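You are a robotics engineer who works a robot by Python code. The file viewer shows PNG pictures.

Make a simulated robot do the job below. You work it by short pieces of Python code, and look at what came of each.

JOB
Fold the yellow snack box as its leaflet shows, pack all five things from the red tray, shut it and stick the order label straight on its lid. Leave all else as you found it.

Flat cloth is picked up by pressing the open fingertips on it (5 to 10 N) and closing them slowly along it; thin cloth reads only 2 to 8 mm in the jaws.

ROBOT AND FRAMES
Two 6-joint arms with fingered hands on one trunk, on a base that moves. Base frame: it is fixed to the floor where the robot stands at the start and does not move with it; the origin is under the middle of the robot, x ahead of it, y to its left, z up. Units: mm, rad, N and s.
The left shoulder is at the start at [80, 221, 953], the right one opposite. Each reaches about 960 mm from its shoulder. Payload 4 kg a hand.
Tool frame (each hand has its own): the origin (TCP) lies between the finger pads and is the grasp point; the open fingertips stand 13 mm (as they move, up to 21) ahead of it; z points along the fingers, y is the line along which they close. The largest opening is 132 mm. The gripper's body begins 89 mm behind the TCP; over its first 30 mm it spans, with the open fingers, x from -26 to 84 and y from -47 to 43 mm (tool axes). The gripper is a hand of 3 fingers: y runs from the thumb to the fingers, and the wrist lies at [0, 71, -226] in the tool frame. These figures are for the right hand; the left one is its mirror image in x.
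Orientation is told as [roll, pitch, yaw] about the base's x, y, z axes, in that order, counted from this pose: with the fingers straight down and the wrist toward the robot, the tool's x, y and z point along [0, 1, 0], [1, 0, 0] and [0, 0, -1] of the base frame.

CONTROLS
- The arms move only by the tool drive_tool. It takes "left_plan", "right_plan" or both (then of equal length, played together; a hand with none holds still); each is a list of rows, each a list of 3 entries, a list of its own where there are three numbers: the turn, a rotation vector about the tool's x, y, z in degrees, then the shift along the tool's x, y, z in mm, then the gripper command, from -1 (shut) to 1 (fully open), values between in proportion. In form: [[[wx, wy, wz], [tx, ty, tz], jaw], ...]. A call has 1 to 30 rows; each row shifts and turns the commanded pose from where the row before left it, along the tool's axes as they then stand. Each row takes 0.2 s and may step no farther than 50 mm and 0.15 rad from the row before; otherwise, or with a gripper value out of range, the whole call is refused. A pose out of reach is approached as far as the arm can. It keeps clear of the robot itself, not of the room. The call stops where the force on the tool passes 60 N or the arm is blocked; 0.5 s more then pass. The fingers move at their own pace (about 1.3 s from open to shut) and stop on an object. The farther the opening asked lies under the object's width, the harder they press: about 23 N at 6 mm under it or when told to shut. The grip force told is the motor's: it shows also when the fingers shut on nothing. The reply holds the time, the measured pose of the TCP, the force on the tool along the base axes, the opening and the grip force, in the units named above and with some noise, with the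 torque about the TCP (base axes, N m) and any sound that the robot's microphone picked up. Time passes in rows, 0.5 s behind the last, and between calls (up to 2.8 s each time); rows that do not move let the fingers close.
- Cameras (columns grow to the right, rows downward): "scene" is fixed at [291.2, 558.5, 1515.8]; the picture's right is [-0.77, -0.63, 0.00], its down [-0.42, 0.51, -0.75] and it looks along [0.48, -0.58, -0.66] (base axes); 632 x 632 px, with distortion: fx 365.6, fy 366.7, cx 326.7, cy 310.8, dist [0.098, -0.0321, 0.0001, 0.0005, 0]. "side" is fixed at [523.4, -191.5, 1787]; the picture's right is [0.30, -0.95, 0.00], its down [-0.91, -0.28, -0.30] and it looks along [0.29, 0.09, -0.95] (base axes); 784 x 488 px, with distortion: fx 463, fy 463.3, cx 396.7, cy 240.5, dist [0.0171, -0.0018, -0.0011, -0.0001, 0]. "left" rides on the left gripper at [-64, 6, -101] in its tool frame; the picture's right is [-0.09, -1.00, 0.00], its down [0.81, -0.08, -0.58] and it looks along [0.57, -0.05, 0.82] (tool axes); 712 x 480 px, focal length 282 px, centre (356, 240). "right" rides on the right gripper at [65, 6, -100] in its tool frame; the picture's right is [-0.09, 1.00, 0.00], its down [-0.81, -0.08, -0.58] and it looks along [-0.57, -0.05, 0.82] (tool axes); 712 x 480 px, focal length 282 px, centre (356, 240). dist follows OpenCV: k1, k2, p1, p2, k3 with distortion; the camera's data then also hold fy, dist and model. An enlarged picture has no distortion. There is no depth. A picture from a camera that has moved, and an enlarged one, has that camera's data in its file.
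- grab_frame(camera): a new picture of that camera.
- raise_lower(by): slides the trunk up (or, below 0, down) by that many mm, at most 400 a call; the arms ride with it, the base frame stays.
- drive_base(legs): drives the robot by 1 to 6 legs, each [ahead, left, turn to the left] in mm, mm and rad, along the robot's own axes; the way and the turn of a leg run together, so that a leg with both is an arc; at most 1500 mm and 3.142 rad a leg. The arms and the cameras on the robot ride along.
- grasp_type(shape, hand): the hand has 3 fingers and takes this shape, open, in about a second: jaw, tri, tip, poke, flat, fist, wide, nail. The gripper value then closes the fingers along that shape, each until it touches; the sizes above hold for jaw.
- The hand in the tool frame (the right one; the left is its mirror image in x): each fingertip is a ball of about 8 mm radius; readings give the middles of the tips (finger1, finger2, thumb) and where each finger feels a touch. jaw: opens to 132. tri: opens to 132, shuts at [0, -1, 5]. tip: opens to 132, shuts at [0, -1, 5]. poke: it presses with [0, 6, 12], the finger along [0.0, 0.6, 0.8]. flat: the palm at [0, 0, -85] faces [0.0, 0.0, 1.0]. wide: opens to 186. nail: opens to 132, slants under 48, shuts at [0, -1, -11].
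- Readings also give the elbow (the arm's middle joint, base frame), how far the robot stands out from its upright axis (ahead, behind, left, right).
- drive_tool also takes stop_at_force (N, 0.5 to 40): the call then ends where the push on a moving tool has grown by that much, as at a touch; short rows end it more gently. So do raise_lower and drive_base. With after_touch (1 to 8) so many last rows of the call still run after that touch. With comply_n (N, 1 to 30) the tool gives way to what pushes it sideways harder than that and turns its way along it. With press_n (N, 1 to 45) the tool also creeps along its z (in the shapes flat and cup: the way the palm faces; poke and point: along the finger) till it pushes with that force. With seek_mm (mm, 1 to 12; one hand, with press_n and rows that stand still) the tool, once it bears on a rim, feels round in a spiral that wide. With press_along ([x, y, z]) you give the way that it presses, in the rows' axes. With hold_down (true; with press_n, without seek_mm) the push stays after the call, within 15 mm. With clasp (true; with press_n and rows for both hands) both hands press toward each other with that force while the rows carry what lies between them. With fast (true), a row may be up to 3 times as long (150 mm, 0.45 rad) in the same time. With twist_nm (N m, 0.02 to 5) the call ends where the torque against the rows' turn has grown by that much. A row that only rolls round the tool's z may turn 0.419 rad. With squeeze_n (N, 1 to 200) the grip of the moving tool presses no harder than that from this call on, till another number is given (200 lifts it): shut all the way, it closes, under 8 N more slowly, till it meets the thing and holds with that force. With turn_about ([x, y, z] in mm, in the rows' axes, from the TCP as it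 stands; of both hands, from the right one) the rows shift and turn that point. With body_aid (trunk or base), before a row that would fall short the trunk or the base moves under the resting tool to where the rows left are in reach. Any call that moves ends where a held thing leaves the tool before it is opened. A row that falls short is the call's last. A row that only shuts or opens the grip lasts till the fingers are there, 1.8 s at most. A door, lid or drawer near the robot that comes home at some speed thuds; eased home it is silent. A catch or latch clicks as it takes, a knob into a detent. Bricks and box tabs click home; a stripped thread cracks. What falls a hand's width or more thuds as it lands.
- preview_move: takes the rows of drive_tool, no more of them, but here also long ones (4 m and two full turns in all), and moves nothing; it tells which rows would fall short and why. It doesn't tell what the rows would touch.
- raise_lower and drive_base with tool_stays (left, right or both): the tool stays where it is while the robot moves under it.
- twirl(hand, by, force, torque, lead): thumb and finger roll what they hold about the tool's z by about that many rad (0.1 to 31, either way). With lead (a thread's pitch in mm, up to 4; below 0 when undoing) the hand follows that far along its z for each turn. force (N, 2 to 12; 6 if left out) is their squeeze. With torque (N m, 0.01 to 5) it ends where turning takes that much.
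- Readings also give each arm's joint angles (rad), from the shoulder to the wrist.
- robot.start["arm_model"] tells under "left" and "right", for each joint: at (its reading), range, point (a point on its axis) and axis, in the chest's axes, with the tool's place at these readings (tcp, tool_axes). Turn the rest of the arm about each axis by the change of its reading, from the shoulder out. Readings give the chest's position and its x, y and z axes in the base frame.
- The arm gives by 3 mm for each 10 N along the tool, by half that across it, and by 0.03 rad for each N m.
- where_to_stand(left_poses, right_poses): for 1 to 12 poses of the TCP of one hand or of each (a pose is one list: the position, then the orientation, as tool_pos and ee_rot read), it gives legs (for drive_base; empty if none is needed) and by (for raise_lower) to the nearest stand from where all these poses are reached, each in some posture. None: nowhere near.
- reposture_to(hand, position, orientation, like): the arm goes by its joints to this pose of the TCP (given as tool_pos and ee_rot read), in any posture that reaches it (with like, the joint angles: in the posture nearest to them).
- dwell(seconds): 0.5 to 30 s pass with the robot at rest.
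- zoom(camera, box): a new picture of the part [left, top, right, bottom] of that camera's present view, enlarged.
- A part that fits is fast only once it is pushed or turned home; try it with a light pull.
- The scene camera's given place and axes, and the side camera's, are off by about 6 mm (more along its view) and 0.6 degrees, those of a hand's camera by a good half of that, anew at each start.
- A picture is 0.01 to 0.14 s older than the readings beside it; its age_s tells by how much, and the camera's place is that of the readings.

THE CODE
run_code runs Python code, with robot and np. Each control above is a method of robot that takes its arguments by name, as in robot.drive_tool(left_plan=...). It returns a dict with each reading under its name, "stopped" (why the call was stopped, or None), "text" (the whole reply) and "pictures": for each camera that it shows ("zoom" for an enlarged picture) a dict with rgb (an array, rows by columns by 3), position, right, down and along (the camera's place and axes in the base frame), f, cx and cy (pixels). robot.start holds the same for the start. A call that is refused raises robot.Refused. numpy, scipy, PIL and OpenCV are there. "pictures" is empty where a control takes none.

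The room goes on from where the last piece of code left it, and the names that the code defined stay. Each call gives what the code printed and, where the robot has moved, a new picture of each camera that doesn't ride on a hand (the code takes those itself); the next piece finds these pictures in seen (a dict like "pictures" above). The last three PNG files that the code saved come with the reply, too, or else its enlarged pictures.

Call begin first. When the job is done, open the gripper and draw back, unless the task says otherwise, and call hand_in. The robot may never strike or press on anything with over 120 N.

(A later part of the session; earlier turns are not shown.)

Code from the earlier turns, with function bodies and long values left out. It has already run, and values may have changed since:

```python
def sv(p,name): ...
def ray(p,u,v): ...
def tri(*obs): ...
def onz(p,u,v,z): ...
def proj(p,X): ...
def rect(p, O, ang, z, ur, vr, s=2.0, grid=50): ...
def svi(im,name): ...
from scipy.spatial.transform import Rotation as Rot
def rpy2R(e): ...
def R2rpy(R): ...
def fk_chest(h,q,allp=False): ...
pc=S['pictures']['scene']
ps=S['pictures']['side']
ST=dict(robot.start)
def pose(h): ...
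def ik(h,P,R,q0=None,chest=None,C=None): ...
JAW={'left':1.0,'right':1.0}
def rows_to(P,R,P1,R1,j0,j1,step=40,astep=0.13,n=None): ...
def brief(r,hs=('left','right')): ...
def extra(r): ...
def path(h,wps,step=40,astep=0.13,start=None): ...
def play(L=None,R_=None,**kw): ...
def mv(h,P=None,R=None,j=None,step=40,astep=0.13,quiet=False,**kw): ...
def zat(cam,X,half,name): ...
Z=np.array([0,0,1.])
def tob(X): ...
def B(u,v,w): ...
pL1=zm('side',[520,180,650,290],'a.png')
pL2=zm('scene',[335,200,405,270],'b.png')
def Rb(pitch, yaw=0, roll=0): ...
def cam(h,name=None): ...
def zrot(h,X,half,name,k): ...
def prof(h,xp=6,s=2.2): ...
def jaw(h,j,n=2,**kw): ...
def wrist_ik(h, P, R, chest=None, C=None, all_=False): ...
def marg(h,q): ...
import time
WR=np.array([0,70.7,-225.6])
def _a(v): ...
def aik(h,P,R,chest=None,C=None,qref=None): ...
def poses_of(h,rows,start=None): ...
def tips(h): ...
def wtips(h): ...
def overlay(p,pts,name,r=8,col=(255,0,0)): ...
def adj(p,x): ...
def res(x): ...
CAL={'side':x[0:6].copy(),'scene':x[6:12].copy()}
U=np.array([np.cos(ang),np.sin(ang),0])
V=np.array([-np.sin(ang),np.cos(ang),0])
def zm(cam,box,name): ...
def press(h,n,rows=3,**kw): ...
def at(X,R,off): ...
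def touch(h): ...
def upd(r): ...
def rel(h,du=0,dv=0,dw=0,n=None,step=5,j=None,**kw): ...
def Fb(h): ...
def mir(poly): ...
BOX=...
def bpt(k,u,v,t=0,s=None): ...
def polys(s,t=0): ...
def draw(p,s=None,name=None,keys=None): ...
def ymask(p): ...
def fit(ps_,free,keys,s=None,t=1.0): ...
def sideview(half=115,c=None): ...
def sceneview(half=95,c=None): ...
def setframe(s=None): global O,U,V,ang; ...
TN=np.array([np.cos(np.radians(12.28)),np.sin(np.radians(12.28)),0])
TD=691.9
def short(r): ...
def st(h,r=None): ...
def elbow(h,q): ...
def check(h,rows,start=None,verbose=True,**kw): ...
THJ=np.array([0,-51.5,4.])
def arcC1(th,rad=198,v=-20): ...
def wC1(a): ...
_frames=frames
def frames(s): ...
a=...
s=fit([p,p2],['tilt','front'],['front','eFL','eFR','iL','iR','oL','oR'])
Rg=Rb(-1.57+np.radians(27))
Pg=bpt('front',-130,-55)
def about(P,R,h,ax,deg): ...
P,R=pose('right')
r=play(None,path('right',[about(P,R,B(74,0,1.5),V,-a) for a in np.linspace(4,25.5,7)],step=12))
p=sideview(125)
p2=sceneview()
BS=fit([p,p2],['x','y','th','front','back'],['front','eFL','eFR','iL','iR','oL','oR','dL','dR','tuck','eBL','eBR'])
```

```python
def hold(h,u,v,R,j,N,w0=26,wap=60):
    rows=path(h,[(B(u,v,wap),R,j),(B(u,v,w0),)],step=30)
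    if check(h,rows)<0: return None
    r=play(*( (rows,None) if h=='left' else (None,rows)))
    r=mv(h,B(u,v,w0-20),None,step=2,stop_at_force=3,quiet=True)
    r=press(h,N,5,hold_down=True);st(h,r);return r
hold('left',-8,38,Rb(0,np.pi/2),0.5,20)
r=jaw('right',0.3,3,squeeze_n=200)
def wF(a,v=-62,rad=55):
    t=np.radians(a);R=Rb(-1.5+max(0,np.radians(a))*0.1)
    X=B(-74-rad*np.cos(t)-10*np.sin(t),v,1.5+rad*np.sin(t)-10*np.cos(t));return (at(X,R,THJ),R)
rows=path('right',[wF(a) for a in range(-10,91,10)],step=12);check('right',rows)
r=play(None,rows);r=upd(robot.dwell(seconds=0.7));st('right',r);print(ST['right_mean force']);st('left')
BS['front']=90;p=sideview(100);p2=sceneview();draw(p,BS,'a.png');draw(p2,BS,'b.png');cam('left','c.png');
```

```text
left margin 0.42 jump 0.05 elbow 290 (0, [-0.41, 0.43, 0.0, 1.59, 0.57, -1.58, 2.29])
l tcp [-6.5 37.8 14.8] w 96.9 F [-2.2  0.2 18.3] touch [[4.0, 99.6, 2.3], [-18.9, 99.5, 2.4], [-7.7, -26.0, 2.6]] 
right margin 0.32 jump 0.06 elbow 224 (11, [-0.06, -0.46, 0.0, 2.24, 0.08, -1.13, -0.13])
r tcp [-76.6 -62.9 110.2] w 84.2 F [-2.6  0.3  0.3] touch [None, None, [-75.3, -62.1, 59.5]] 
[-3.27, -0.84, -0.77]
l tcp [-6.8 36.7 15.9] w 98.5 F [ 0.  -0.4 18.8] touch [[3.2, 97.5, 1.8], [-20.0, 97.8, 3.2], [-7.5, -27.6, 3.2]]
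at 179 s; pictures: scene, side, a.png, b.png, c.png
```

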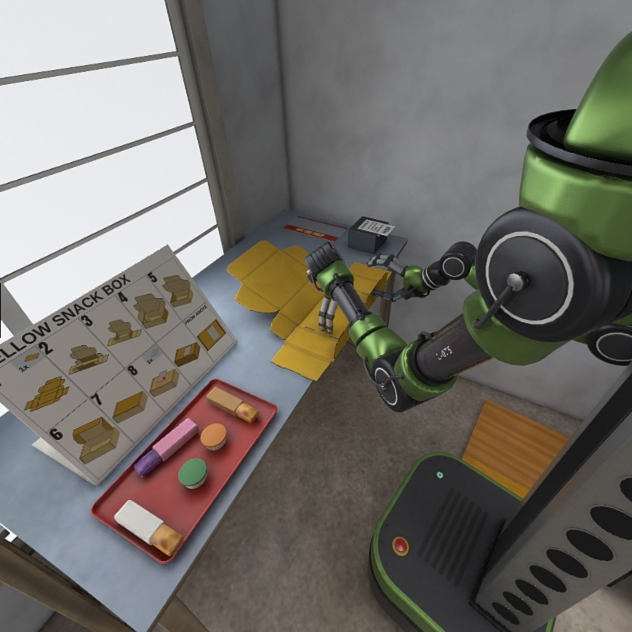

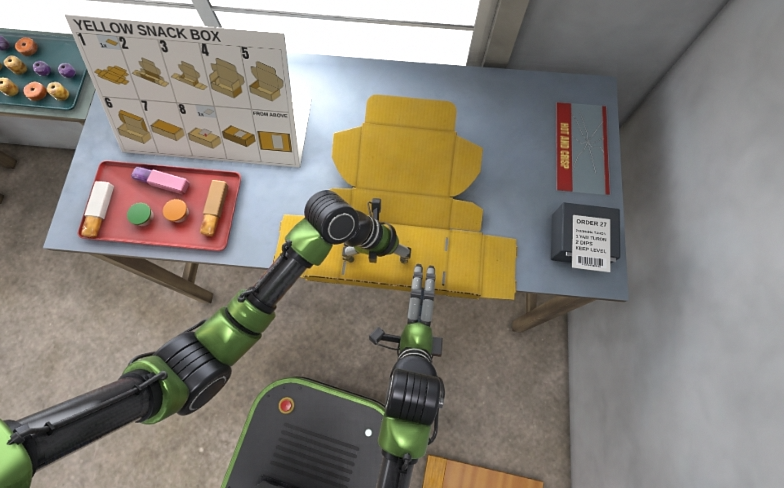

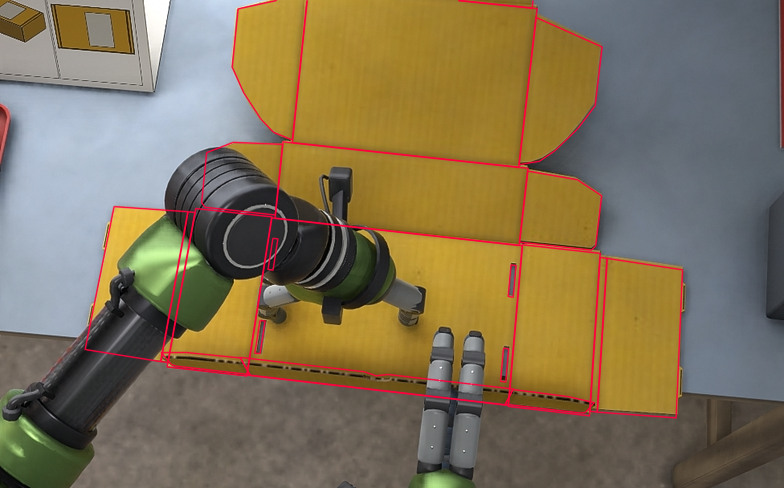

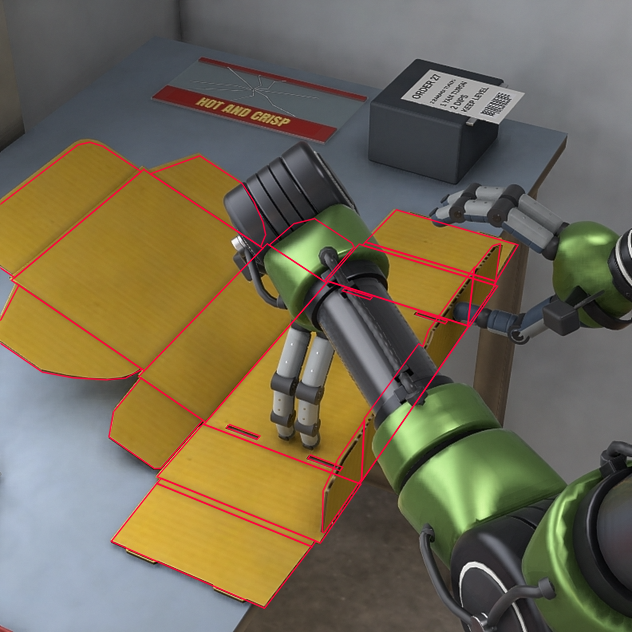

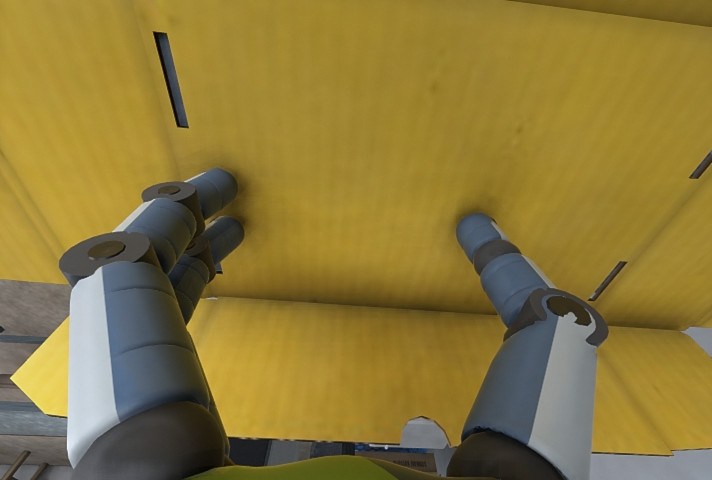

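```python
def views(names=('a.png','b.png'),s=None,h1=100,h2=95):
    p=sideview(h1);p2=sceneview(h2)
    if names: draw(p,s,names[0]);draw(p2,s,names[1])
    return p,p2
r=play(None,path('right',[wF(a) for a in (96,102,108)],step=12));r=upd(robot.dwell(seconds=1));st('right',r);print(ST['right_mean force'])
BS['front']=108;p,p2=views(None);pl=cam('left');s=fit([p2,pl],['front'],['front','eFL','eFR'])
r=play(None,path('right',[wF(a) for a in (100,90,80,70)],step=12));r=rel('right',du=-25);r=upd(robot.dwell(seconds=1));st('right',r)
BS['front']=88;p,p2=views(None);pl=cam('left');s=fit([pl],['front'],['front','eFL','eFR']);s=fit([p2],['front'],['front','eFL','eFR']);draw(p,s,'a.png');draw(p2,s,'b.png');draw(pl,s,'c.png');
```

```text
r tcp [-57.8 -61.6 108.9] w 85.7 F [-2.8 -0.1  3. ] touch [None, None, [-59.5, -59.8, 48.9]] 
[-3.13, -1.21, 2.6]
{'front': 109.0} inl 0.53
r tcp [-121.1  -62.2   97.4] w 86.4 F [ 0.3 -0.2  0.4] touch [] 
{'front': 89.6} inl 0.33
{'front': 72.5} inl 0.81
at 185 s; pictures: scene, side, a.png, b.png, c.png
```

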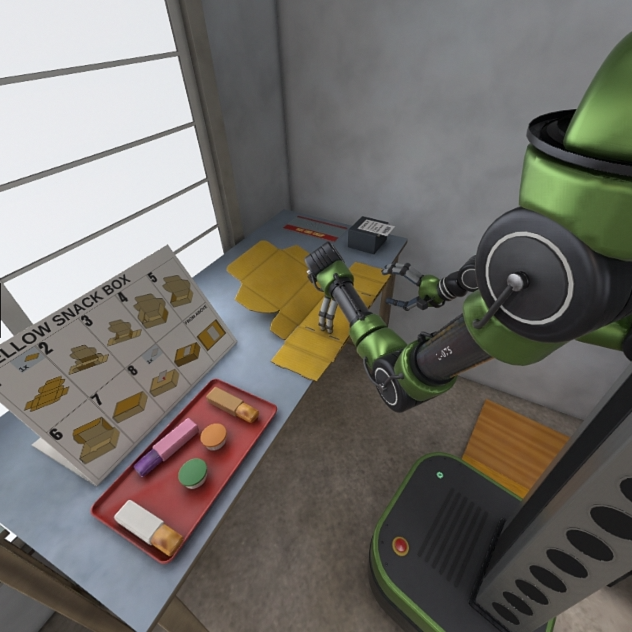

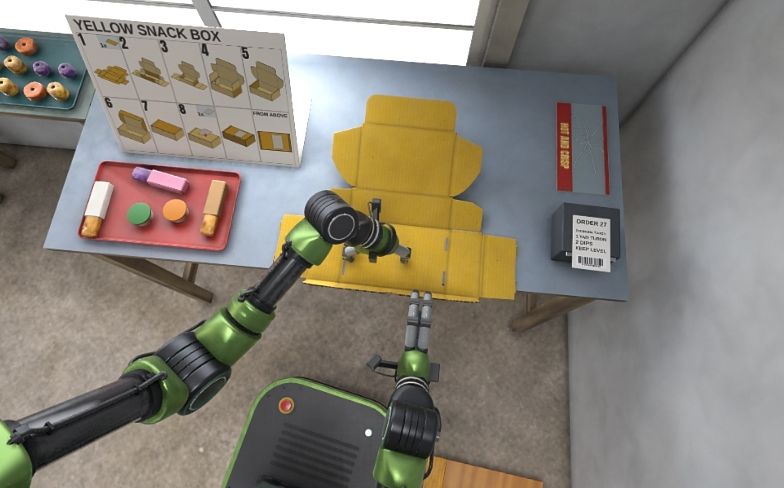

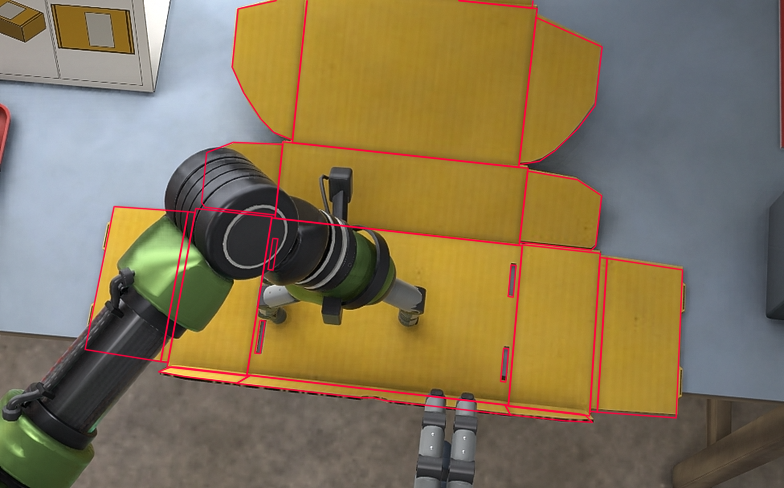

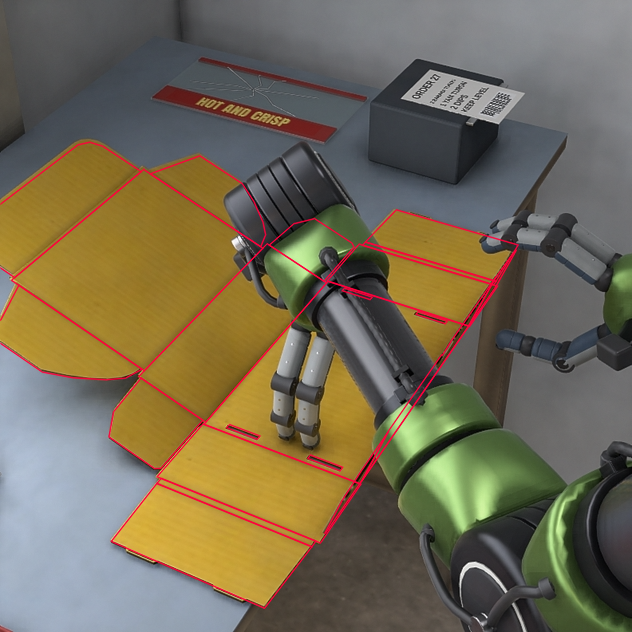

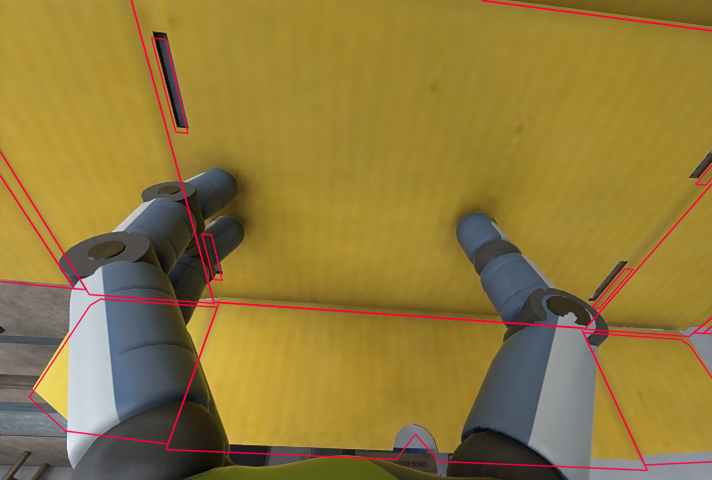

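```python
BS['front']=73
rel('left',dw=20,step=10);hold('left',30,38,Rb(0,np.pi/2),0.5,20,wap=35)
def wF(a,v=-62,rad=55):
    t=np.radians(a);R=Rb(-1.5+max(0,np.radians(a))*0.1+max(0,np.radians(a-90))*0.4)
    X=B(-74-rad*np.cos(t)-10*np.sin(t),v,1.5+rad*np.sin(t)-10*np.cos(t));return (at(X,R,THJ),R)
rows=path('right',[wF(a) for a in (70,80,90,100,108,115,122,128)],step=12);check('right',rows)
r=play(None,rows);r=upd(robot.dwell(seconds=0.5));st('right',r);print(ST['right_mean force'])
r=upd(robot.dwell(seconds=4));print(ST['right_mean force']);r=upd(robot.dwell(seconds=1));print(ST['right_mean force'])
BS['front']=128;p,p2=views(None);s=fit([p2],['front'],['front','eFL','eFR']);draw(p2,s,'c.png')
r=play(None,path('right',[wF(a) for a in (120,110,100,90,80,70)],step=12));r=rel('right',du=-25);r=upd(robot.dwell(seconds=1));st('right',r)
BS['front']=88;p,p2=views(None);s=fit([p2],['front'],['front','eFL','eFR']);draw(p,s,'a.png');draw(p2,s,'b.png');
```

```text
left margin 0.58 jump 0.06 elbow 301 (1, [-0.39, 0.43, 0.0, 1.39, 0.58, -1.43, 2.17])
l tcp [29.  38.9 15.2] w 99.1 F [-3.1  1.  20.4] touch [[38.2, 101.3, 1.6], [15.2, 101.6, 3.7], [25.5, -26.1, 2.5]] 
right margin 0.29 jump 0.12 elbow 226 (10, [-0.1, -0.1, 0.0, 2.12, 0.02, -1.71, -0.07])
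r tcp [-25.  -62.8  94.9] w 85.3 F [-4.4  0.4  1.8] touch [None, None, [-46.1, -60.0, 38.9]] 
[-4.86, -0.43, 1.84]
[-4.13, -0.91, 1.27]
[-3.4, -0.89, 1.19]
{'front': 128.3} inl 0.44
r tcp [-119.1  -60.6  101.4] w 86.0 F [ 0.4 -0.2  0.9] touch [] 
{'front': 98.0} inl 0.61
at 205 s; pictures: scene, side, c.png, a.png, b.png
```

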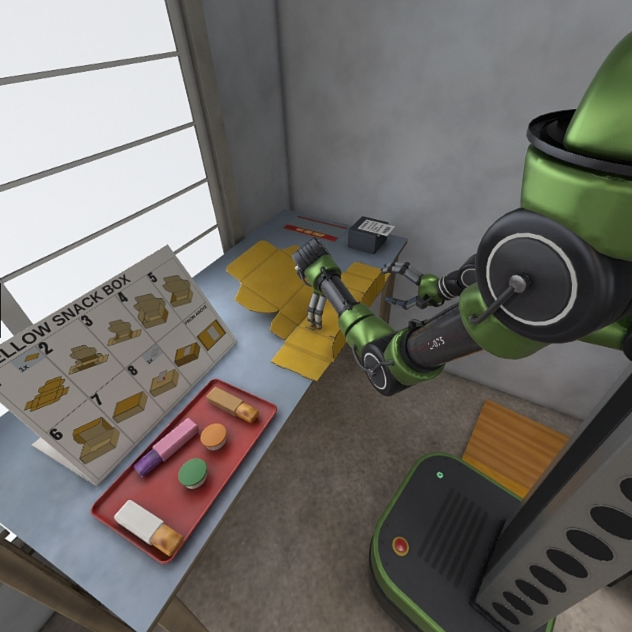

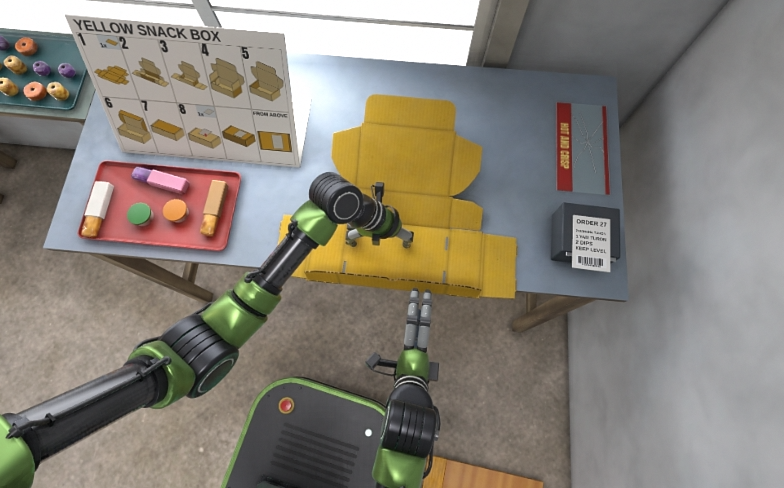

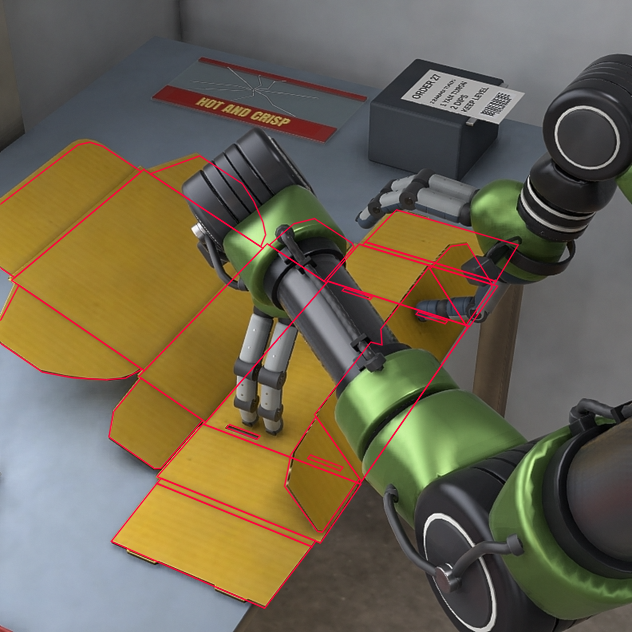

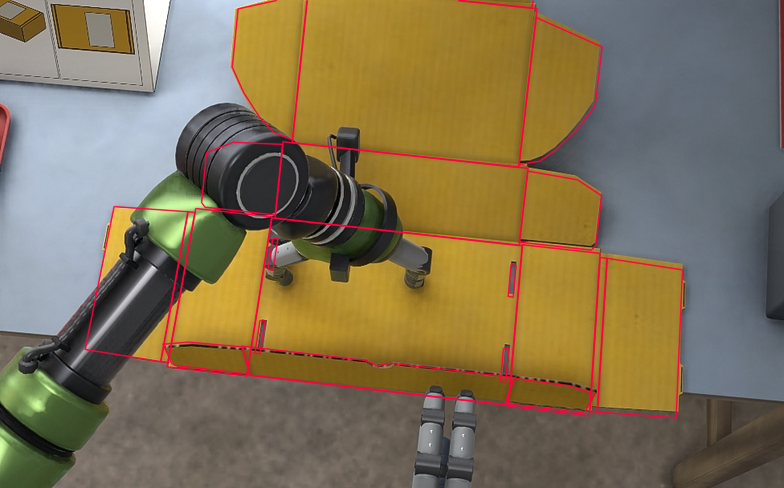

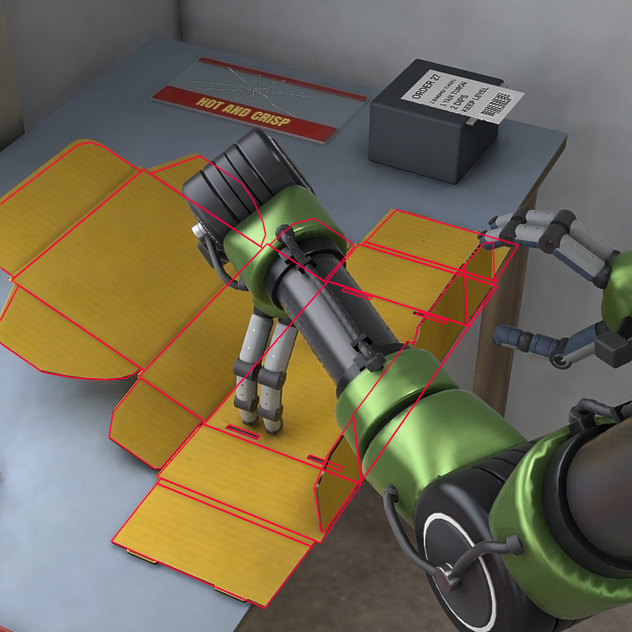

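```python
BS=s
PW=np.array([0,32,65,100,132,186.])
PT=np.array([[42,-32,27,-1.5,8,5,-43,-30,-9,4],[54,-34,43,-2,24,5,-52.6,-34,-26,4],[62,-38,56,-6,41,5,-61,-38.6,-42,4],[66,-41,67,-10,57.5,4.5,-64,-39.5,-58,4],[64,-40,73,-12,74,5,-61,-38.6,-75,4],[72,-48,92,-24,102,-12.6,-68,-48,-103,-13]])
def prof_at(w): return np.array([np.interp(w,PW,PT[:,i]) for i in range(10)])
def j2w(j): return (j+1)*66
def TTH(j): a=prof_at(j2w(j));return np.array([0,a[8],a[9]])
def TFI(j): a=prof_at(j2w(j));return np.array([0,a[4],a[5]])
def hand_sph(h,j):
    a=prof_at(j2w(j));sg=1 if h=='right' else -1;S=[]
    def cap(n,p,q,r0,r1,m):
        for f in np.linspace(0,1,m): S.append((n,*(np.array(p)*(1-f)+np.array(q)*f),r0*(1-f)+r1*f))
    for x in(12,-12):
        cap('fprox',(x,35,-78),(x,a[0],a[1]),10.5,10.5,5);cap('fmid',(x,a[0],a[1]),(x,a[2],a[3]),10,9,4);cap('ftip',(x,a[2],a[3]),(x,a[4],a[5]),8.5,8,3)
    d=np.array([0,a[8]-a[6],a[9]-a[7]]);d/=np.linalg.norm(d);t=np.array([0,a[8],a[9]])
    cap('tprox',(0,-30,-78),(0,a[6],a[7]),12,12,5);cap('tmid',(0,a[6],a[7]),t-d*12,11,8.5,5);cap('ttip',t-d*6,t+d*2,8,8,3)
    S.append(('palm',0,0,-125,46));cap('flange',(0,10,-150),(0,50,-200),38,38,3);S.append(('wrist',0,71,-226,60))
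    cap('cam',(sg*45,6,-115),(sg*70,6,-106),12,17,3)
    return [s[0] for s in S],np.array([s[1:4] for s in S],float),np.array([s[4] for s in S],float)
def body(h,P,R,j,**kw):
    n,X,rad=hand_sph(h,j);X=X@R.T+P;q=aik(h,P,R,**kw)
    if q is not None:
        C=np.array(ST['chest axes']).T;e=C@elbow(h,q)+np.array(kw.get('chest',ST['chest position']));w=P+R@WR
        f=np.linspace(.2,1,6)[:,None];X=np.r_[X,w*(1-f)+e*f];rad=np.r_[rad,[48,40,45,55,58,70]];n=n+['fore']*6
    return n,X,rad
def dpoly(X,poly):
    A=np.array(poly,float);Bq=np.roll(A,-1,0);E=Bq-A;D=X[:,None,:2]-A
    t=np.clip((D*E).sum(2)/(E*E).sum(1),0,1);d=np.linalg.norm(D-t[...,None]*E,axis=2).min(1)
    c=((A[:,1]>X[:,None,1])!=(Bq[:,1]>X[:,None,1]))&(X[:,None,0]<A[:,0]+(X[:,None,1]-A[:,1])*E[:,0]/np.where(E[:,1]==0,1e-9,E[:,1]))
    d=np.where(c.sum(1)%2==1,0,d);return np.hypot(d,X[:,2])
cS=lambda p:adj(p,CAL['side']);cC=lambda p:adj(p,CAL['scene'])
LTR=tri((cS(ps),285,35),(cC(pc),167,245))[0];LBR=onz(cS(ps),301,166,803);LBL=onz(cS(ps),116,149,803)
LAB=[tri((cS(pL1),*a),(cC(pL2),*b))[0] for a,b in [((340,155),(204,252)),((503,174),(283,175)),((504,408),(540,238)),((335,388),(469,322))]]
DSP=[onz(cS(pL1),*uv,np.mean(LAB,0)[2]) for uv in [(297,99),(546,128),(548,343),(290,312)]]
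print(LTR,LBR,LBL,LAB,DSP)
def obst(X):
    out={}
    e1_=(LBL-LBR)/np.linalg.norm(LBL-LBR);e2_=LTR-LBR;e2_=e2_-e1_*(e2_@e1_);hh=np.linalg.norm(e2_);e2_/=hh
    out['leaflet']=dpoly((X-LBR)@np.c_[e1_,e2_,np.cross(e1_,e2_)],[(0,0),(440,0),(440,hh),(0,hh)])
    Y=X.copy();Y[:,2]=np.maximum(0,Y[:,2]-DSP[0][2]);out['disp']=dpoly(Y,[d[:2] for d in DSP]);Y[:,2]=X[:,2]-DSP[0][2];out['label']=dpoly(Y,[d[:2] for d in LAB])
    out['table']=np.hypot(np.maximum(0,TD-X@TN),np.maximum(0,X[:,2]-801))
    return out
def clear(h,P,R,j,s=None,other=None,skip=(),**kw):
    n,X,rad=body(h,P,R,j,**kw);res={};s=BS if s is None else s
    D={k:dpoly((X-t)@Rk,BOX[k][3])-1.5 for k,(Rk,t) in frames(s).items()};D.update(obst(X))
    if other is not None:
        n2,X2,r2=other;D['other']=(np.linalg.norm(X[:,None]-X2,axis=2)-r2).min(1)
    n=np.array(n)
    for k,d in D.items():
        d=d-rad
        for part in set(n):
            if (part,k) in skip or (part,'*') in skip or ('*',k) in skip: continue
            res[(part,k)]=d[n==part].min()
    return sorted(((round(float(v),1),str(k[0]),k[1]) for k,v in res.items()))
def curbody(h): return body(h,*pose(h),JAW[h])
# plan: left holds the left outer wall, right thumb lifts the lid
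RL=Rb(-0.35,-np.pi/2,np.pi/2)
for name,RL in [('a',Rb(-0.4,-np.pi/2,-np.pi/2)),('b',Rb(-0.4,-np.pi/2,np.pi/2)),('c',Rb(-0.6,-np.pi/2,-np.pi/2)),('d',Rb(-0.6,-np.pi/2,np.pi/2))]:
    PL=B(14,165,14);q=aik('left',PL,RL);print(name,RL[:,1]@U,q,marg('left',q))
    for b in (90,105,122): print(b,clear('left',PL,RL,0.3,dict(BS,back=b,lid=8),skip=[('*','table'),('ftip','oL'),('ttip','oL'),('*','sL'),('*','iL'),('*','oL')])[:3])
```

```text
[1065.39  202.52 1058.7 ] [922.16 169.06 803.  ] [831.86 596.07 803.  ] [array([ 958.08, -438.26,  874.74]), array([ 971.55, -513.05,  874.33]), array([ 859.87, -532.37,  874.84]), array([ 846.42, -457.9 ,  874.32])] [array([ 980.16, -413.39,  874.56]), array([1000.99, -528.24,  874.56]), array([ 896.63, -546.34,  874.56]), array([ 875.72, -431.17,  874.56])]
a 0.9999999999999999 [-0.1   0.4   0.    1.32  0.65 -2.26  0.42] -0.2566996109914341
90 [(-8.0, 'fmid', 'eBL'), (-7.6, 'fprox', 'eBL'), (-7.5, 'ftip', 'eBL')]
105 [(-12.7, 'cam', 'dL'), (-9.0, 'ftip', 'eBL'), (-4.0, 'fmid', 'eBL')]
122 [(-8.5, 'ftip', 'eBL'), (-0.1, 'fmid', 'eBL'), (4.7, 'tprox', 'eFL')]
b -1.0 [-0.2   0.03  0.    1.81  0.05 -1.07 -2.62] 0.3804443408651128
90 [(-11.2, 'tmid', 'eBL'), (-10.7, 'tprox', 'eBL'), (-2.5, 'ttip', 'eBL')]
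105 [(-9.8, 'tmid', 'eBL'), (-6.4, 'ttip', 'eBL'), (-2.8, 'tprox', 'eBL')]
122 [(-8.3, 'ttip', 'eBL'), (-4.3, 'tmid', 'eBL'), (3.9, 'fprox', 'eFL')]
c 0.9999999999999999 [-0.02  0.37  0.    1.31  0.77 -2.22  0.29] -0.21520194086480116
90 [(-8.0, 'fmid', 'eBL'), (-7.6, 'fprox', 'eBL'), (-7.5, 'ftip', 'eBL')]
105 [(-13.4, 'cam', 'dL'), (-8.4, 'ftip', 'eBL'), (-4.8, 'fmid', 'eBL')]
122 [(-9.1, 'ftip', 'eBL'), (-1.7, 'fmid', 'eBL'), (6.0, 'tprox', 'eFL')]
d -1.0 [-0.1  -0.01  0.    1.8   0.3  -0.95 -2.7 ] 0.3017010191356331
90 [(-10.5, 'tmid', 'eBL'), (-7.2, 'tprox', 'eBL'), (-2.5, 'ttip', 'eBL')]
105 [(-9.6, 'tmid', 'eBL'), (-6.4, 'ttip', 'eBL'), (0.4, 'tprox', 'eBL')]
122 [(-8.4, 'ttip', 'eBL'), (-4.7, 'tmid', 'eBL'), (4.1, 'fprox', 'eFL')]
at 205 s; pictures: none, as the robot has not moved
```

```python
def wB(a,rho=105,v=-75,j=0.1,yaw=1.35,pit=-1.2,k=0.75,lidb=0,off=10.5):
    s=dict(BS,back=a,lid=lidb);X=bpt('lid',74+rho,v,-off,s)
    R=Rot.from_rotvec(-V*np.radians((a-15)*k)).as_matrix()@Rb(pit,yaw)
    return (at(X,R,TTH(j)),R,j)
for ch in ([340,-16,1380],[370,-16,1340]):
  kw=dict(chest=ch)
  oth=body('left',B(-12,38,15),Rb(0,np.pi/2),0.5,**kw);print('L',aik('left',B(-12,38,15),Rb(0,np.pi/2),**kw))
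  oth2=body('left',B(-12,219,15),Rb(0,np.pi/2),-0.17,**kw);print('L2',aik('left',B(-12,219,15),Rb(0,np.pi/2),**kw))
  for a in (15,40,60,80,100,122):
    lb=0 if a<20 else 10
    P,R,j=wB(a,lidb=lb);q=aik('right',P,R,**kw)
    print(a,q,None if q is None else round(marg('right',q),2),clear('right',P,R,j,dict(BS,back=max(a,21),lid=lb),other=oth if a<=80 else oth2,skip=[('ttip','lid')],**kw)[:4])
print(clear('left',B(-12,219,15),Rb(0,np.pi/2),-0.17,dict(BS,back=122,lid=10),skip=[('*','table'),('*','sL'),('*','iL'),('*','oL')],**kw)[:4])
print(clear('left',B(-12,38,15),Rb(0,np.pi/2),0.5,dict(BS,back=78,lid=10),skip=[('*','table'),('*','base')],**kw)[:4])
```

```text
L [-0.56  0.03  0.    1.75  0.52 -1.3   2.3 ]
L2 [-0.1  -0.21  0.    2.    0.67 -1.56  1.92]
15 [ 0.15  0.5   0.    1.01  0.5  -1.57 -1.7 ] 0.43 [(-9.5, 'tprox', 'dR'), (4.9, 'tmid', 'dR'), (7.0, 'tprox', 'table'), (7.6, 'tmid', 'lid')]
40 [ 0.21  0.26  0.    1.45  0.62 -1.51 -1.8 ] 0.5 [(-8.6, 'tprox', 'dR'), (-7.6, 'tmid', 'dR'), (-4.3, 'tmid', 'lid'), (2.9, 'tprox', 'lid')]
60 [ 0.27  0.09  0.    1.65  0.76 -1.38 -1.97] 0.63 [(-9.3, 'tprox', 'dR'), (-8.3, 'tmid', 'dR'), (-4.7, 'tmid', 'lid'), (2.7, 'tprox', 'lid')]
80 [ 0.35 -0.07  0.    1.75  0.96 -1.23 -2.23] 0.77 [(-9.9, 'tprox', 'dR'), (-8.9, 'tmid', 'dR'), (-5.1, 'tmid', 'lid'), (2.5, 'tprox', 'lid')]
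100 [ 0.44 -0.18  0.    1.73  1.25 -1.15 -2.62] 0.38 [(-10.9, 'cam', 'eFR'), (-10.5, 'tprox', 'dR'), (-9.5, 'tmid', 'dR'), (-5.5, 'tmid', 'lid')]
122 [ 0.54 -0.23  0.    1.57 -1.53  1.21  0.04] 0.8 [(-20.3, 'palm', 'eFR'), (-11.1, 'tprox', 'dR'), (-10.1, 'tmid', 'dR'), (-9.6, 'cam', 'eFR')]
L [-0.6  -0.02  0.    1.92  0.48 -1.39  2.4 ]
L2 [-0.11 -0.28  0.    2.17  0.67 -1.64  2.  ]
15 [ 0.16  0.39  0.    1.3   0.5  -1.73 -1.62] 0.27 [(-9.5, 'tprox', 'dR'), (4.9, 'tmid', 'dR'), (7.0, 'tprox', 'table'), (7.6, 'tmid', 'lid')]
40 [ 0.22  0.19  0.    1.66  0.62 -1.63 -1.73] 0.38 [(-8.6, 'tprox', 'dR'), (-7.6, 'tmid', 'dR'), (-4.3, 'tmid', 'lid'), (2.9, 'tprox', 'lid')]
60 [ 0.29  0.03  0.    1.84  0.75 -1.48 -1.89] 0.52 [(-9.3, 'tprox', 'dR'), (-8.3, 'tmid', 'dR'), (-4.7, 'tmid', 'lid'), (2.7, 'tprox', 'lid')]
80 [ 0.38 -0.13  0.    1.93  0.94 -1.33 -2.15] 0.63 [(-9.9, 'tprox', 'dR'), (-8.9, 'tmid', 'dR'), (-5.1, 'tmid', 'lid'), (2.5, 'tprox', 'lid')]
100 [ 0.49 -0.26  0.    1.91  1.22 -1.23 -2.52] 0.48 [(-10.9, 'cam', 'eFR'), (-10.5, 'tprox', 'dR'), (-9.5, 'tmid', 'dR'), (-5.5, 'tmid', 'lid')]
122 [ 0.6  -0.33  0.    1.76  1.56 -1.27 -2.99] 0.01 [(-20.3, 'palm', 'eFR'), (-11.1, 'tprox', 'dR'), (-10.1, 'tmid', 'dR'), (-9.6, 'cam', 'eFR')]
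[(8.0, 'palm', 'dL'), (14.7, 'tprox', 'dL'), (31.7, 'flange', 'dL'), (32.4, 'tmid', 'dL')]
[(12.8, 'ftip', 'oL'), (13.9, 'cam', 'lid'), (15.3, 'fmid', 'oL'), (28.4, 'fprox', 'front')]
at 205 s; pictures: none, as the robot has not moved
```

```python
from scipy.optimize import minimize
def pen(h,P,R,j,s,other,skip,want=10,qref=None,**kw):
    n,X,rad=body(h,P,R,j,**kw);n=np.array(n)
    D={k:dpoly((X-t)@Rk,BOX[k][3])-1.5 for k,(Rk,t) in frames(s).items()};D.update(obst(X))
    if other is not None: D['other']=(np.linalg.norm(X[:,None]-other[1],axis=2)-other[2]).min(1)-15
    c=0
    for k,d in D.items():
        d=d-rad;w=np.full(len(d),float(want));w[np.isin(n,['palm','cam','flange','wrist','fore'])]+=8
        if k in('leaflet','disp','label'): w+=10
        for a,b in skip:
            if b==k or b=='*': w[(n==a)|(a=='*')]=-999
        c+=np.sum(np.maximum(0,w-d)**2)
    q=aik(h,P,R,qref=qref,**kw)
    if q is None:
        ch=np.array(kw.get('chest',ST['chest position']));c+=3000+np.linalg.norm(P+R@WR-ch-[76,221 if h=='left' else -221,0])*5
    else:
        e=elbow(h,q);c+=(max(0,0.25-marg(h,q))*100)**2+max(0,185-np.hypot(max(e[0]+20,0),abs(e[1])))**2+(max(0,0.35-abs(q[5]))*60)**2
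    return c
def optR(h,X,off,j,s,Rinit,Rprev=None,other=None,skip=(),wr=40,want=10,qref=None,**kw):
    Rprev=Rinit if Rprev is None else Rprev
    def f(x):
        R=Rot.from_rotvec(x).as_matrix()@Rinit
        return pen(h,X-R@off,R,j,s,other,skip,want,qref,**kw)+wr*np.sum(Rot.from_matrix(R@Rprev.T).as_rotvec()**2)
    o=minimize(f,np.zeros(3),method='Nelder-Mead',options=dict(initial_simplex=np.r_[np.zeros((1,3)),np.eye(3)*0.2],maxfev=130,xatol=0.01,fatol=0.5))
    R=Rot.from_rotvec(o.x).as_matrix()@Rinit;return X-R@off,R,o.fun
def desc(R): return 'z'+str(np.round([R[:,2]@U,R[:,2]@V,R[2,2]],2))+' y'+str(np.round([R[:,1]@U,R[:,1]@V,R[2,1]],2))
kw=dict(chest=[340,-16,1380]);j=0.0
oth=body('left',B(-12,38,15),Rb(0,np.pi/2),0.5,**kw);oth2=body('left',B(-12,219,15),Rb(0,np.pi/2),-0.17,**kw)
t=time.time();R=Rb(-1.3,1.57);plan=[];q=None
for a in (20,35,50,65,80,95,110,122):
    s=dict(BS,back=a,lid=0 if a<25 else 6);X=bpt('lid',74+88,-85,-10.5,s)
    Ri=Rot.from_rotvec(-V*np.radians(10 if a>20 else 0)).as_matrix()@R
    o=oth if a<=80 else oth2
    P,R,c=optR('right',X,TTH(j),j,s,Ri,other=o,skip=[('ttip','lid')],want=5,qref=q,**kw);q=aik('right',P,R,qref=q,**kw);plan.append((P,R,j))
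    print(a,round(c),desc(R),q,clear('right',P,R,j,s,other=o,skip=[('ttip','lid')],**kw)[:3])
print(time.time()-t)
```

```text
20 128 z[ 0.14  0.98 -0.14] y[-0.54  0.2   0.82] [ 0.29  0.37  0.    1.03  0.9  -1.34 -2.41] [(-1.4, 'tprox', 'dR'), (0.6, 'tprox', 'table'), (1.6, 'tmid', 'table')]
35 11 z[ 0.02  1.   -0.  ] y[-0.37  0.01  0.93] [ 0.3   0.54  0.    0.76  0.91 -1.53 -2.35] [(3.2, 'tprox', 'dR'), (4.8, 'tmid', 'lid'), (6.8, 'tmid', 'dR')]
50 0 z[-0.    1.    0.03] y[-0.52 -0.02  0.85] [ 0.33  0.45  0.    0.92  1.   -1.56 -2.46] [(5.0, 'tprox', 'dR'), (5.1, 'tmid', 'lid'), (7.1, 'tmid', 'dR')]
65 0 z[-0.01  1.    0.03] y[-0.67 -0.03  0.74] [ 0.36  0.35  0.    1.08  1.09 -1.55 -2.57] [(4.9, 'tmid', 'lid'), (5.4, 'tprox', 'dR'), (7.0, 'tmid', 'dR')]
80 1 z[0.   1.   0.03] y[-0.79 -0.02  0.62] [ 0.4   0.25  0.    1.21  1.19 -1.53 -2.69] [(4.5, 'tmid', 'lid'), (4.6, 'tprox', 'dR'), (6.6, 'tmid', 'dR')]
95 8 z[0.04 1.   0.07] y[-0.84 -0.    0.54] [ 0.44  0.16  0.    1.29  1.27 -1.52 -2.75] [(3.2, 'tprox', 'dR'), (3.4, 'tmid', 'lid'), (4.9, 'tmid', 'dR')]
110 52 z[-0.01  1.    0.08] y[-0.83 -0.05  0.55] [ 0.47  0.14  0.    1.3   1.26 -1.59 -2.76] [(2.6, 'tmid', 'lid'), (3.5, 'tmid', 'dR'), (3.6, 'tprox', 'eBR')]
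122 274 z[-0.02  1.    0.09] y[-0.87 -0.06  0.49] [ 0.5   0.11  0.    1.29  1.31 -1.61 -2.87] [(1.2, 'fprox', 'dR'), (1.5, 'ftip', 'lid'), (1.5, 'tprox', 'eBR')]
7.5222389698028564
at 205 s; pictures: none, as the robot has not moved
```

```python
def go(h,wps,step=35,astep=0.12,force=False,chk=True,s=None,skip=(),minc=0,**kw):
    rows=path(h,wps,step,astep);m=check(h,rows,verbose=False)
    worst=None
    if chk:
        oth=curbody('left' if h=='right' else 'right')
        for i,(P,R,j) in enumerate(poses_of(h,rows)):
            c=clear(h,P,R,j,s,other=oth,skip=skip)[0]
            if worst is None or c[0]<worst[0][0]: worst=(c,i,len(rows))
    if (m<0.01 or (chk and worst[0][0]<minc)) and not force:
        check(h,rows);raise Exception(f'not run: margin {m} worst {worst}')
    r=play(*((rows,None) if h=='left' else (None,rows)),**kw);st(h,r);print('   margin %.2f'%m,worst)
    if 'out of reach' in r['text']: raise Exception('short')
    return r
r=rel('left',dw=50,step=15)
go('right',[(B(-110,-150,190),Rb(-1.2,0)),(B(0,-260,190),Rb(-1.3,0.6),0.0)])
r=upd(robot.raise_lower(by=43,tool_stays='left'));r=upd(robot.drive_base(legs=[[120,0,0]],tool_stays='left'));print(ST['chest position'],r['stopped']);st('left');st('right')
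hold('left',-12,38,Rb(0,np.pi/2),0.5,20,wap=45)
p,p2=views(None);BS=fit([p,p2],['x','y','th','front','back'],['front','eFL','eFR','iL','iR','oL','oR','dL','dR','tuck','eBL','eBR']);setframe();draw(p,BS,'a.png');draw(p2,BS,'b.png');
```

```text
r tcp [   1.8 -259.9  188.8] w 65.5 F [ 0.8  0.3 -0.9] touch [] 
   margin 0.09 ((48.6, 'ttip', 'front'), 0, 10)
[337.7, -14.9, 1379.8] None
l tcp [24.8 39.9 54.2] w 99.0 F [ 0.4 -0.3  0.9] touch [] 
r tcp [ 118.1 -281.   233.1] w 65.5 F [0.4 0.2 0.4] touch [] 
left margin 0.61 jump 0.05 elbow 240 (0, [-0.53, 0.08, 0.0, 1.79, 0.52, -1.4, 2.32])
l tcp [-11.1  36.2  14.1] w 99.7 F [-2.2  1.5 22.7] touch [[-1.6, 98.4, 1.5], [-24.4, 99.7, 1.7], [-12.1, -28.5, 0.6]] 
{'x': 782.0, 'y': -105.4, 'th': 11.4, 'front': 97.0, 'back': 21.0} inl 0.68
at 219 s; pictures: scene, side, a.png, b.png
```

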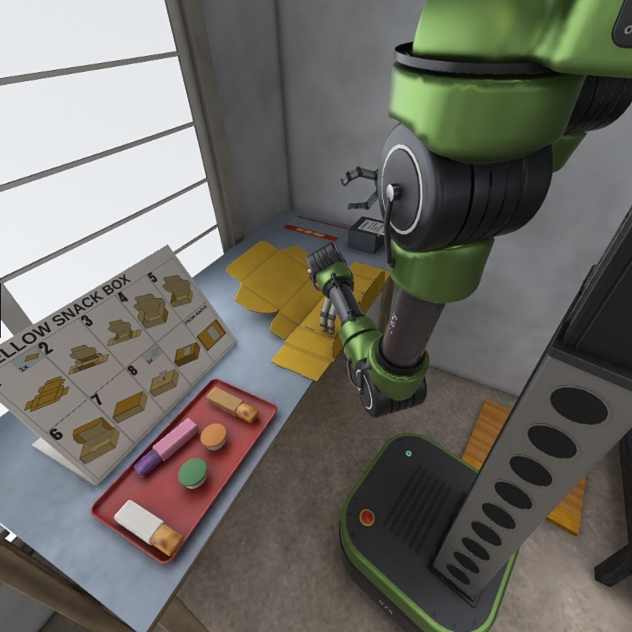

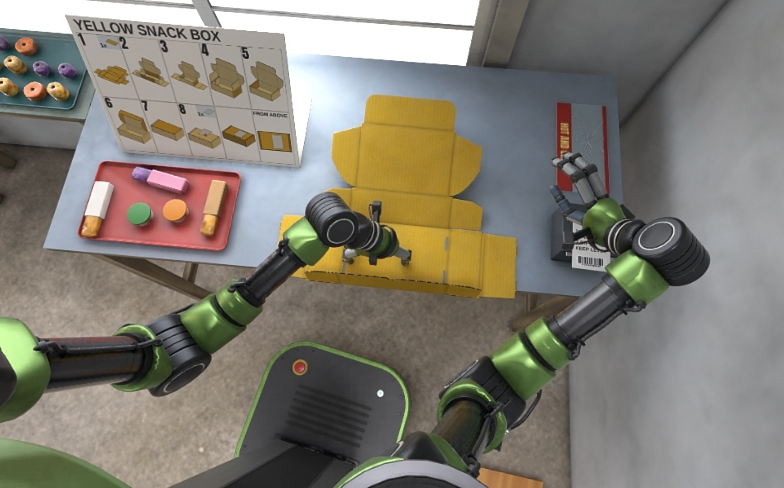

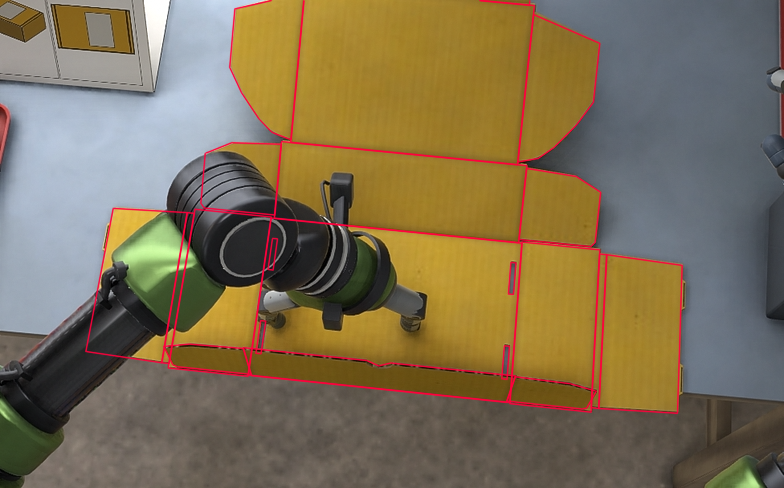

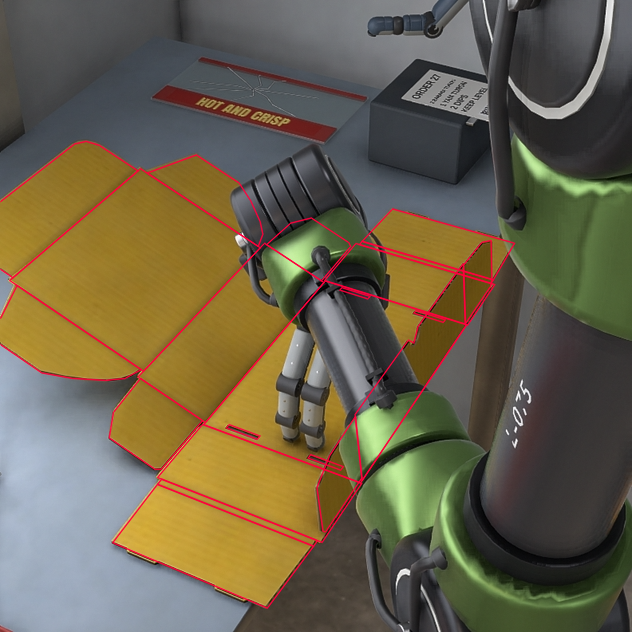

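```python
print([tob(d) for d in DSP],[tob(d) for d in LAB])
j=0.0;oth=curbody('left')
def Rzy(z,y):
    z=z[0]*U+z[1]*V+z[2]*Z;z=z/np.linalg.norm(z);y=y[0]*U+y[1]*V+y[2]*Z;y=y-z*(y@z);y/=np.linalg.norm(y);return np.c_[np.cross(y,z),y,z]
Ra=Rzy([0,1,-0.35],[-0.1,0.3,1]);Rb2=Rzy([0,1,-0.2],[-0.2,0.2,1])
wps=[(at(B(164,-150,120),Ra,TTH(j)),Ra,j),(at(B(164,-150,60),Ra,TTH(j)),Ra,j),(at(B(164,-150,22),Ra,TTH(j)),Ra,j),(at(B(164,-120,21),Ra,TTH(j)),Ra,j),(at(B(164,-100,21),Rb2,TTH(j)),Rb2,j),(at(B(162,-88,22),Rb2,TTH(j)),Rb2,j)]
for w in wps: print(aik('right',*w[:2]),clear('right',*w,other=oth)[:4])
```

```text
[array([ 133.12, -341.17,   73.56]), array([ 130.73, -457.87,   73.56]), array([  24.85, -454.9 ,   73.56]), array([  27.23, -337.87,   73.56])] [array([ 106.54, -361.16,   73.74]), array([ 104.89, -437.14,   73.33]), array([  -8.4 , -433.9 ,   73.84]), array([  -6.8 , -358.24,   73.32])]
[ 0.28  0.66  0.    1.01  0.52 -1.84 -2.  ] [(66.2, 'tmid', 'dR'), (67.3, 'tprox', 'dR'), (68.5, 'ttip', 'dR'), (80.6, 'ttip', 'lid')]
[ 0.28  0.69  0.    0.78  0.51 -1.66 -2.1 ] [(13.0, 'ttip', 'dR'), (14.0, 'tmid', 'dR'), (30.8, 'tprox', 'dR'), (35.6, 'tmid', 'eBR')]
[ 0.28  0.76  0.    0.54  0.5  -1.51 -2.19] [(6.0, 'ttip', 'dR'), (6.6, 'tprox', 'table'), (7.6, 'tmid', 'table'), (13.6, 'ttip', 'table')]
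[ 0.24  0.67  0.    0.69  0.51 -1.55 -2.12] [(4.3, 'ttip', 'dR'), (5.0, 'tmid', 'dR'), (5.6, 'tprox', 'table'), (6.6, 'tmid', 'table')]
[ 0.25  0.69  0.    0.57  0.67 -1.49 -2.25] [(-0.6, 'tprox', 'table'), (0.4, 'tmid', 'table'), (4.1, 'ttip', 'lid'), (4.3, 'tprox', 'dR')]
[ 0.23  0.64  0.    0.66  0.67 -1.51 -2.22] [(-4.0, 'tprox', 'dR'), (0.4, 'tprox', 'table'), (1.4, 'tmid', 'table'), (2.4, 'ttip', 'lid')]
at 219 s; pictures: none, as the robot has not moved
```

```python
go('right',wps[:1]);go('right',wps[1:4]+[(at(B(164,-98,22),Ra,TTH(j)),Ra,j)],step=15,minc=-4)
def wB(a,z,y,j=0.0,rho=88,v=-88):
    s=dict(BS,back=a,lid=0 if a<25 else 4);R=Rzy(z,y);return (at(bpt('lid',74+rho,v,-10.5,s),R,TTH(j)),R,j)
w2=[wB(27,[0,1,-0.15],[-0.25,0,1],v=-92),wB(35,[0,1,0],[-0.37,0,.93]),wB(50,[0,1,0.03],[-0.52,0,.85]),wB(65,[0,1,0.03],[-0.67,0,.74]),wB(80,[0,1,0.03],[-0.79,0,.62])]
go('right',w2,step=10,chk=False);r=upd(robot.dwell(seconds=2));print(ST['right_mean force'],ST['left_mean force'])
BS.update(back=80,lid=4);p,p2=views(None);s=fit([p,p2],['back','lid'],['dL','dR','tuck','eBL','eBR']);draw(p,s,'a.png');draw(p2,s,'b.png');
```

```text
r tcp [ 160.6 -141.3  160. ] w 65.5 F [-0.  -0.6  0.6] touch [] 
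   margin 0.12 ((66.2, 'tmid', 'dR'), 8, 9)
r tcp [159.8 -85.9  65.4] w 65.8 F [ 0.5 -0.5  0.3] touch [None, None, [164.6, -96.7, 14.6]] 
   margin 0.22 ((-3.7, 'ttip', 'dR'), 5, 12)
r tcp [ 63.8 -93.4 111. ] w 65.8 F [ 0.4 -0.3  0.4] touch [] 
   margin 0.30 None
[-0.14, -0.05, -0.04] [-1.08, -0.24, 19.49]
{'back': 10.2, 'lid': 0.7} inl 0.55
at 230 s; pictures: scene, side, a.png, b.png
```

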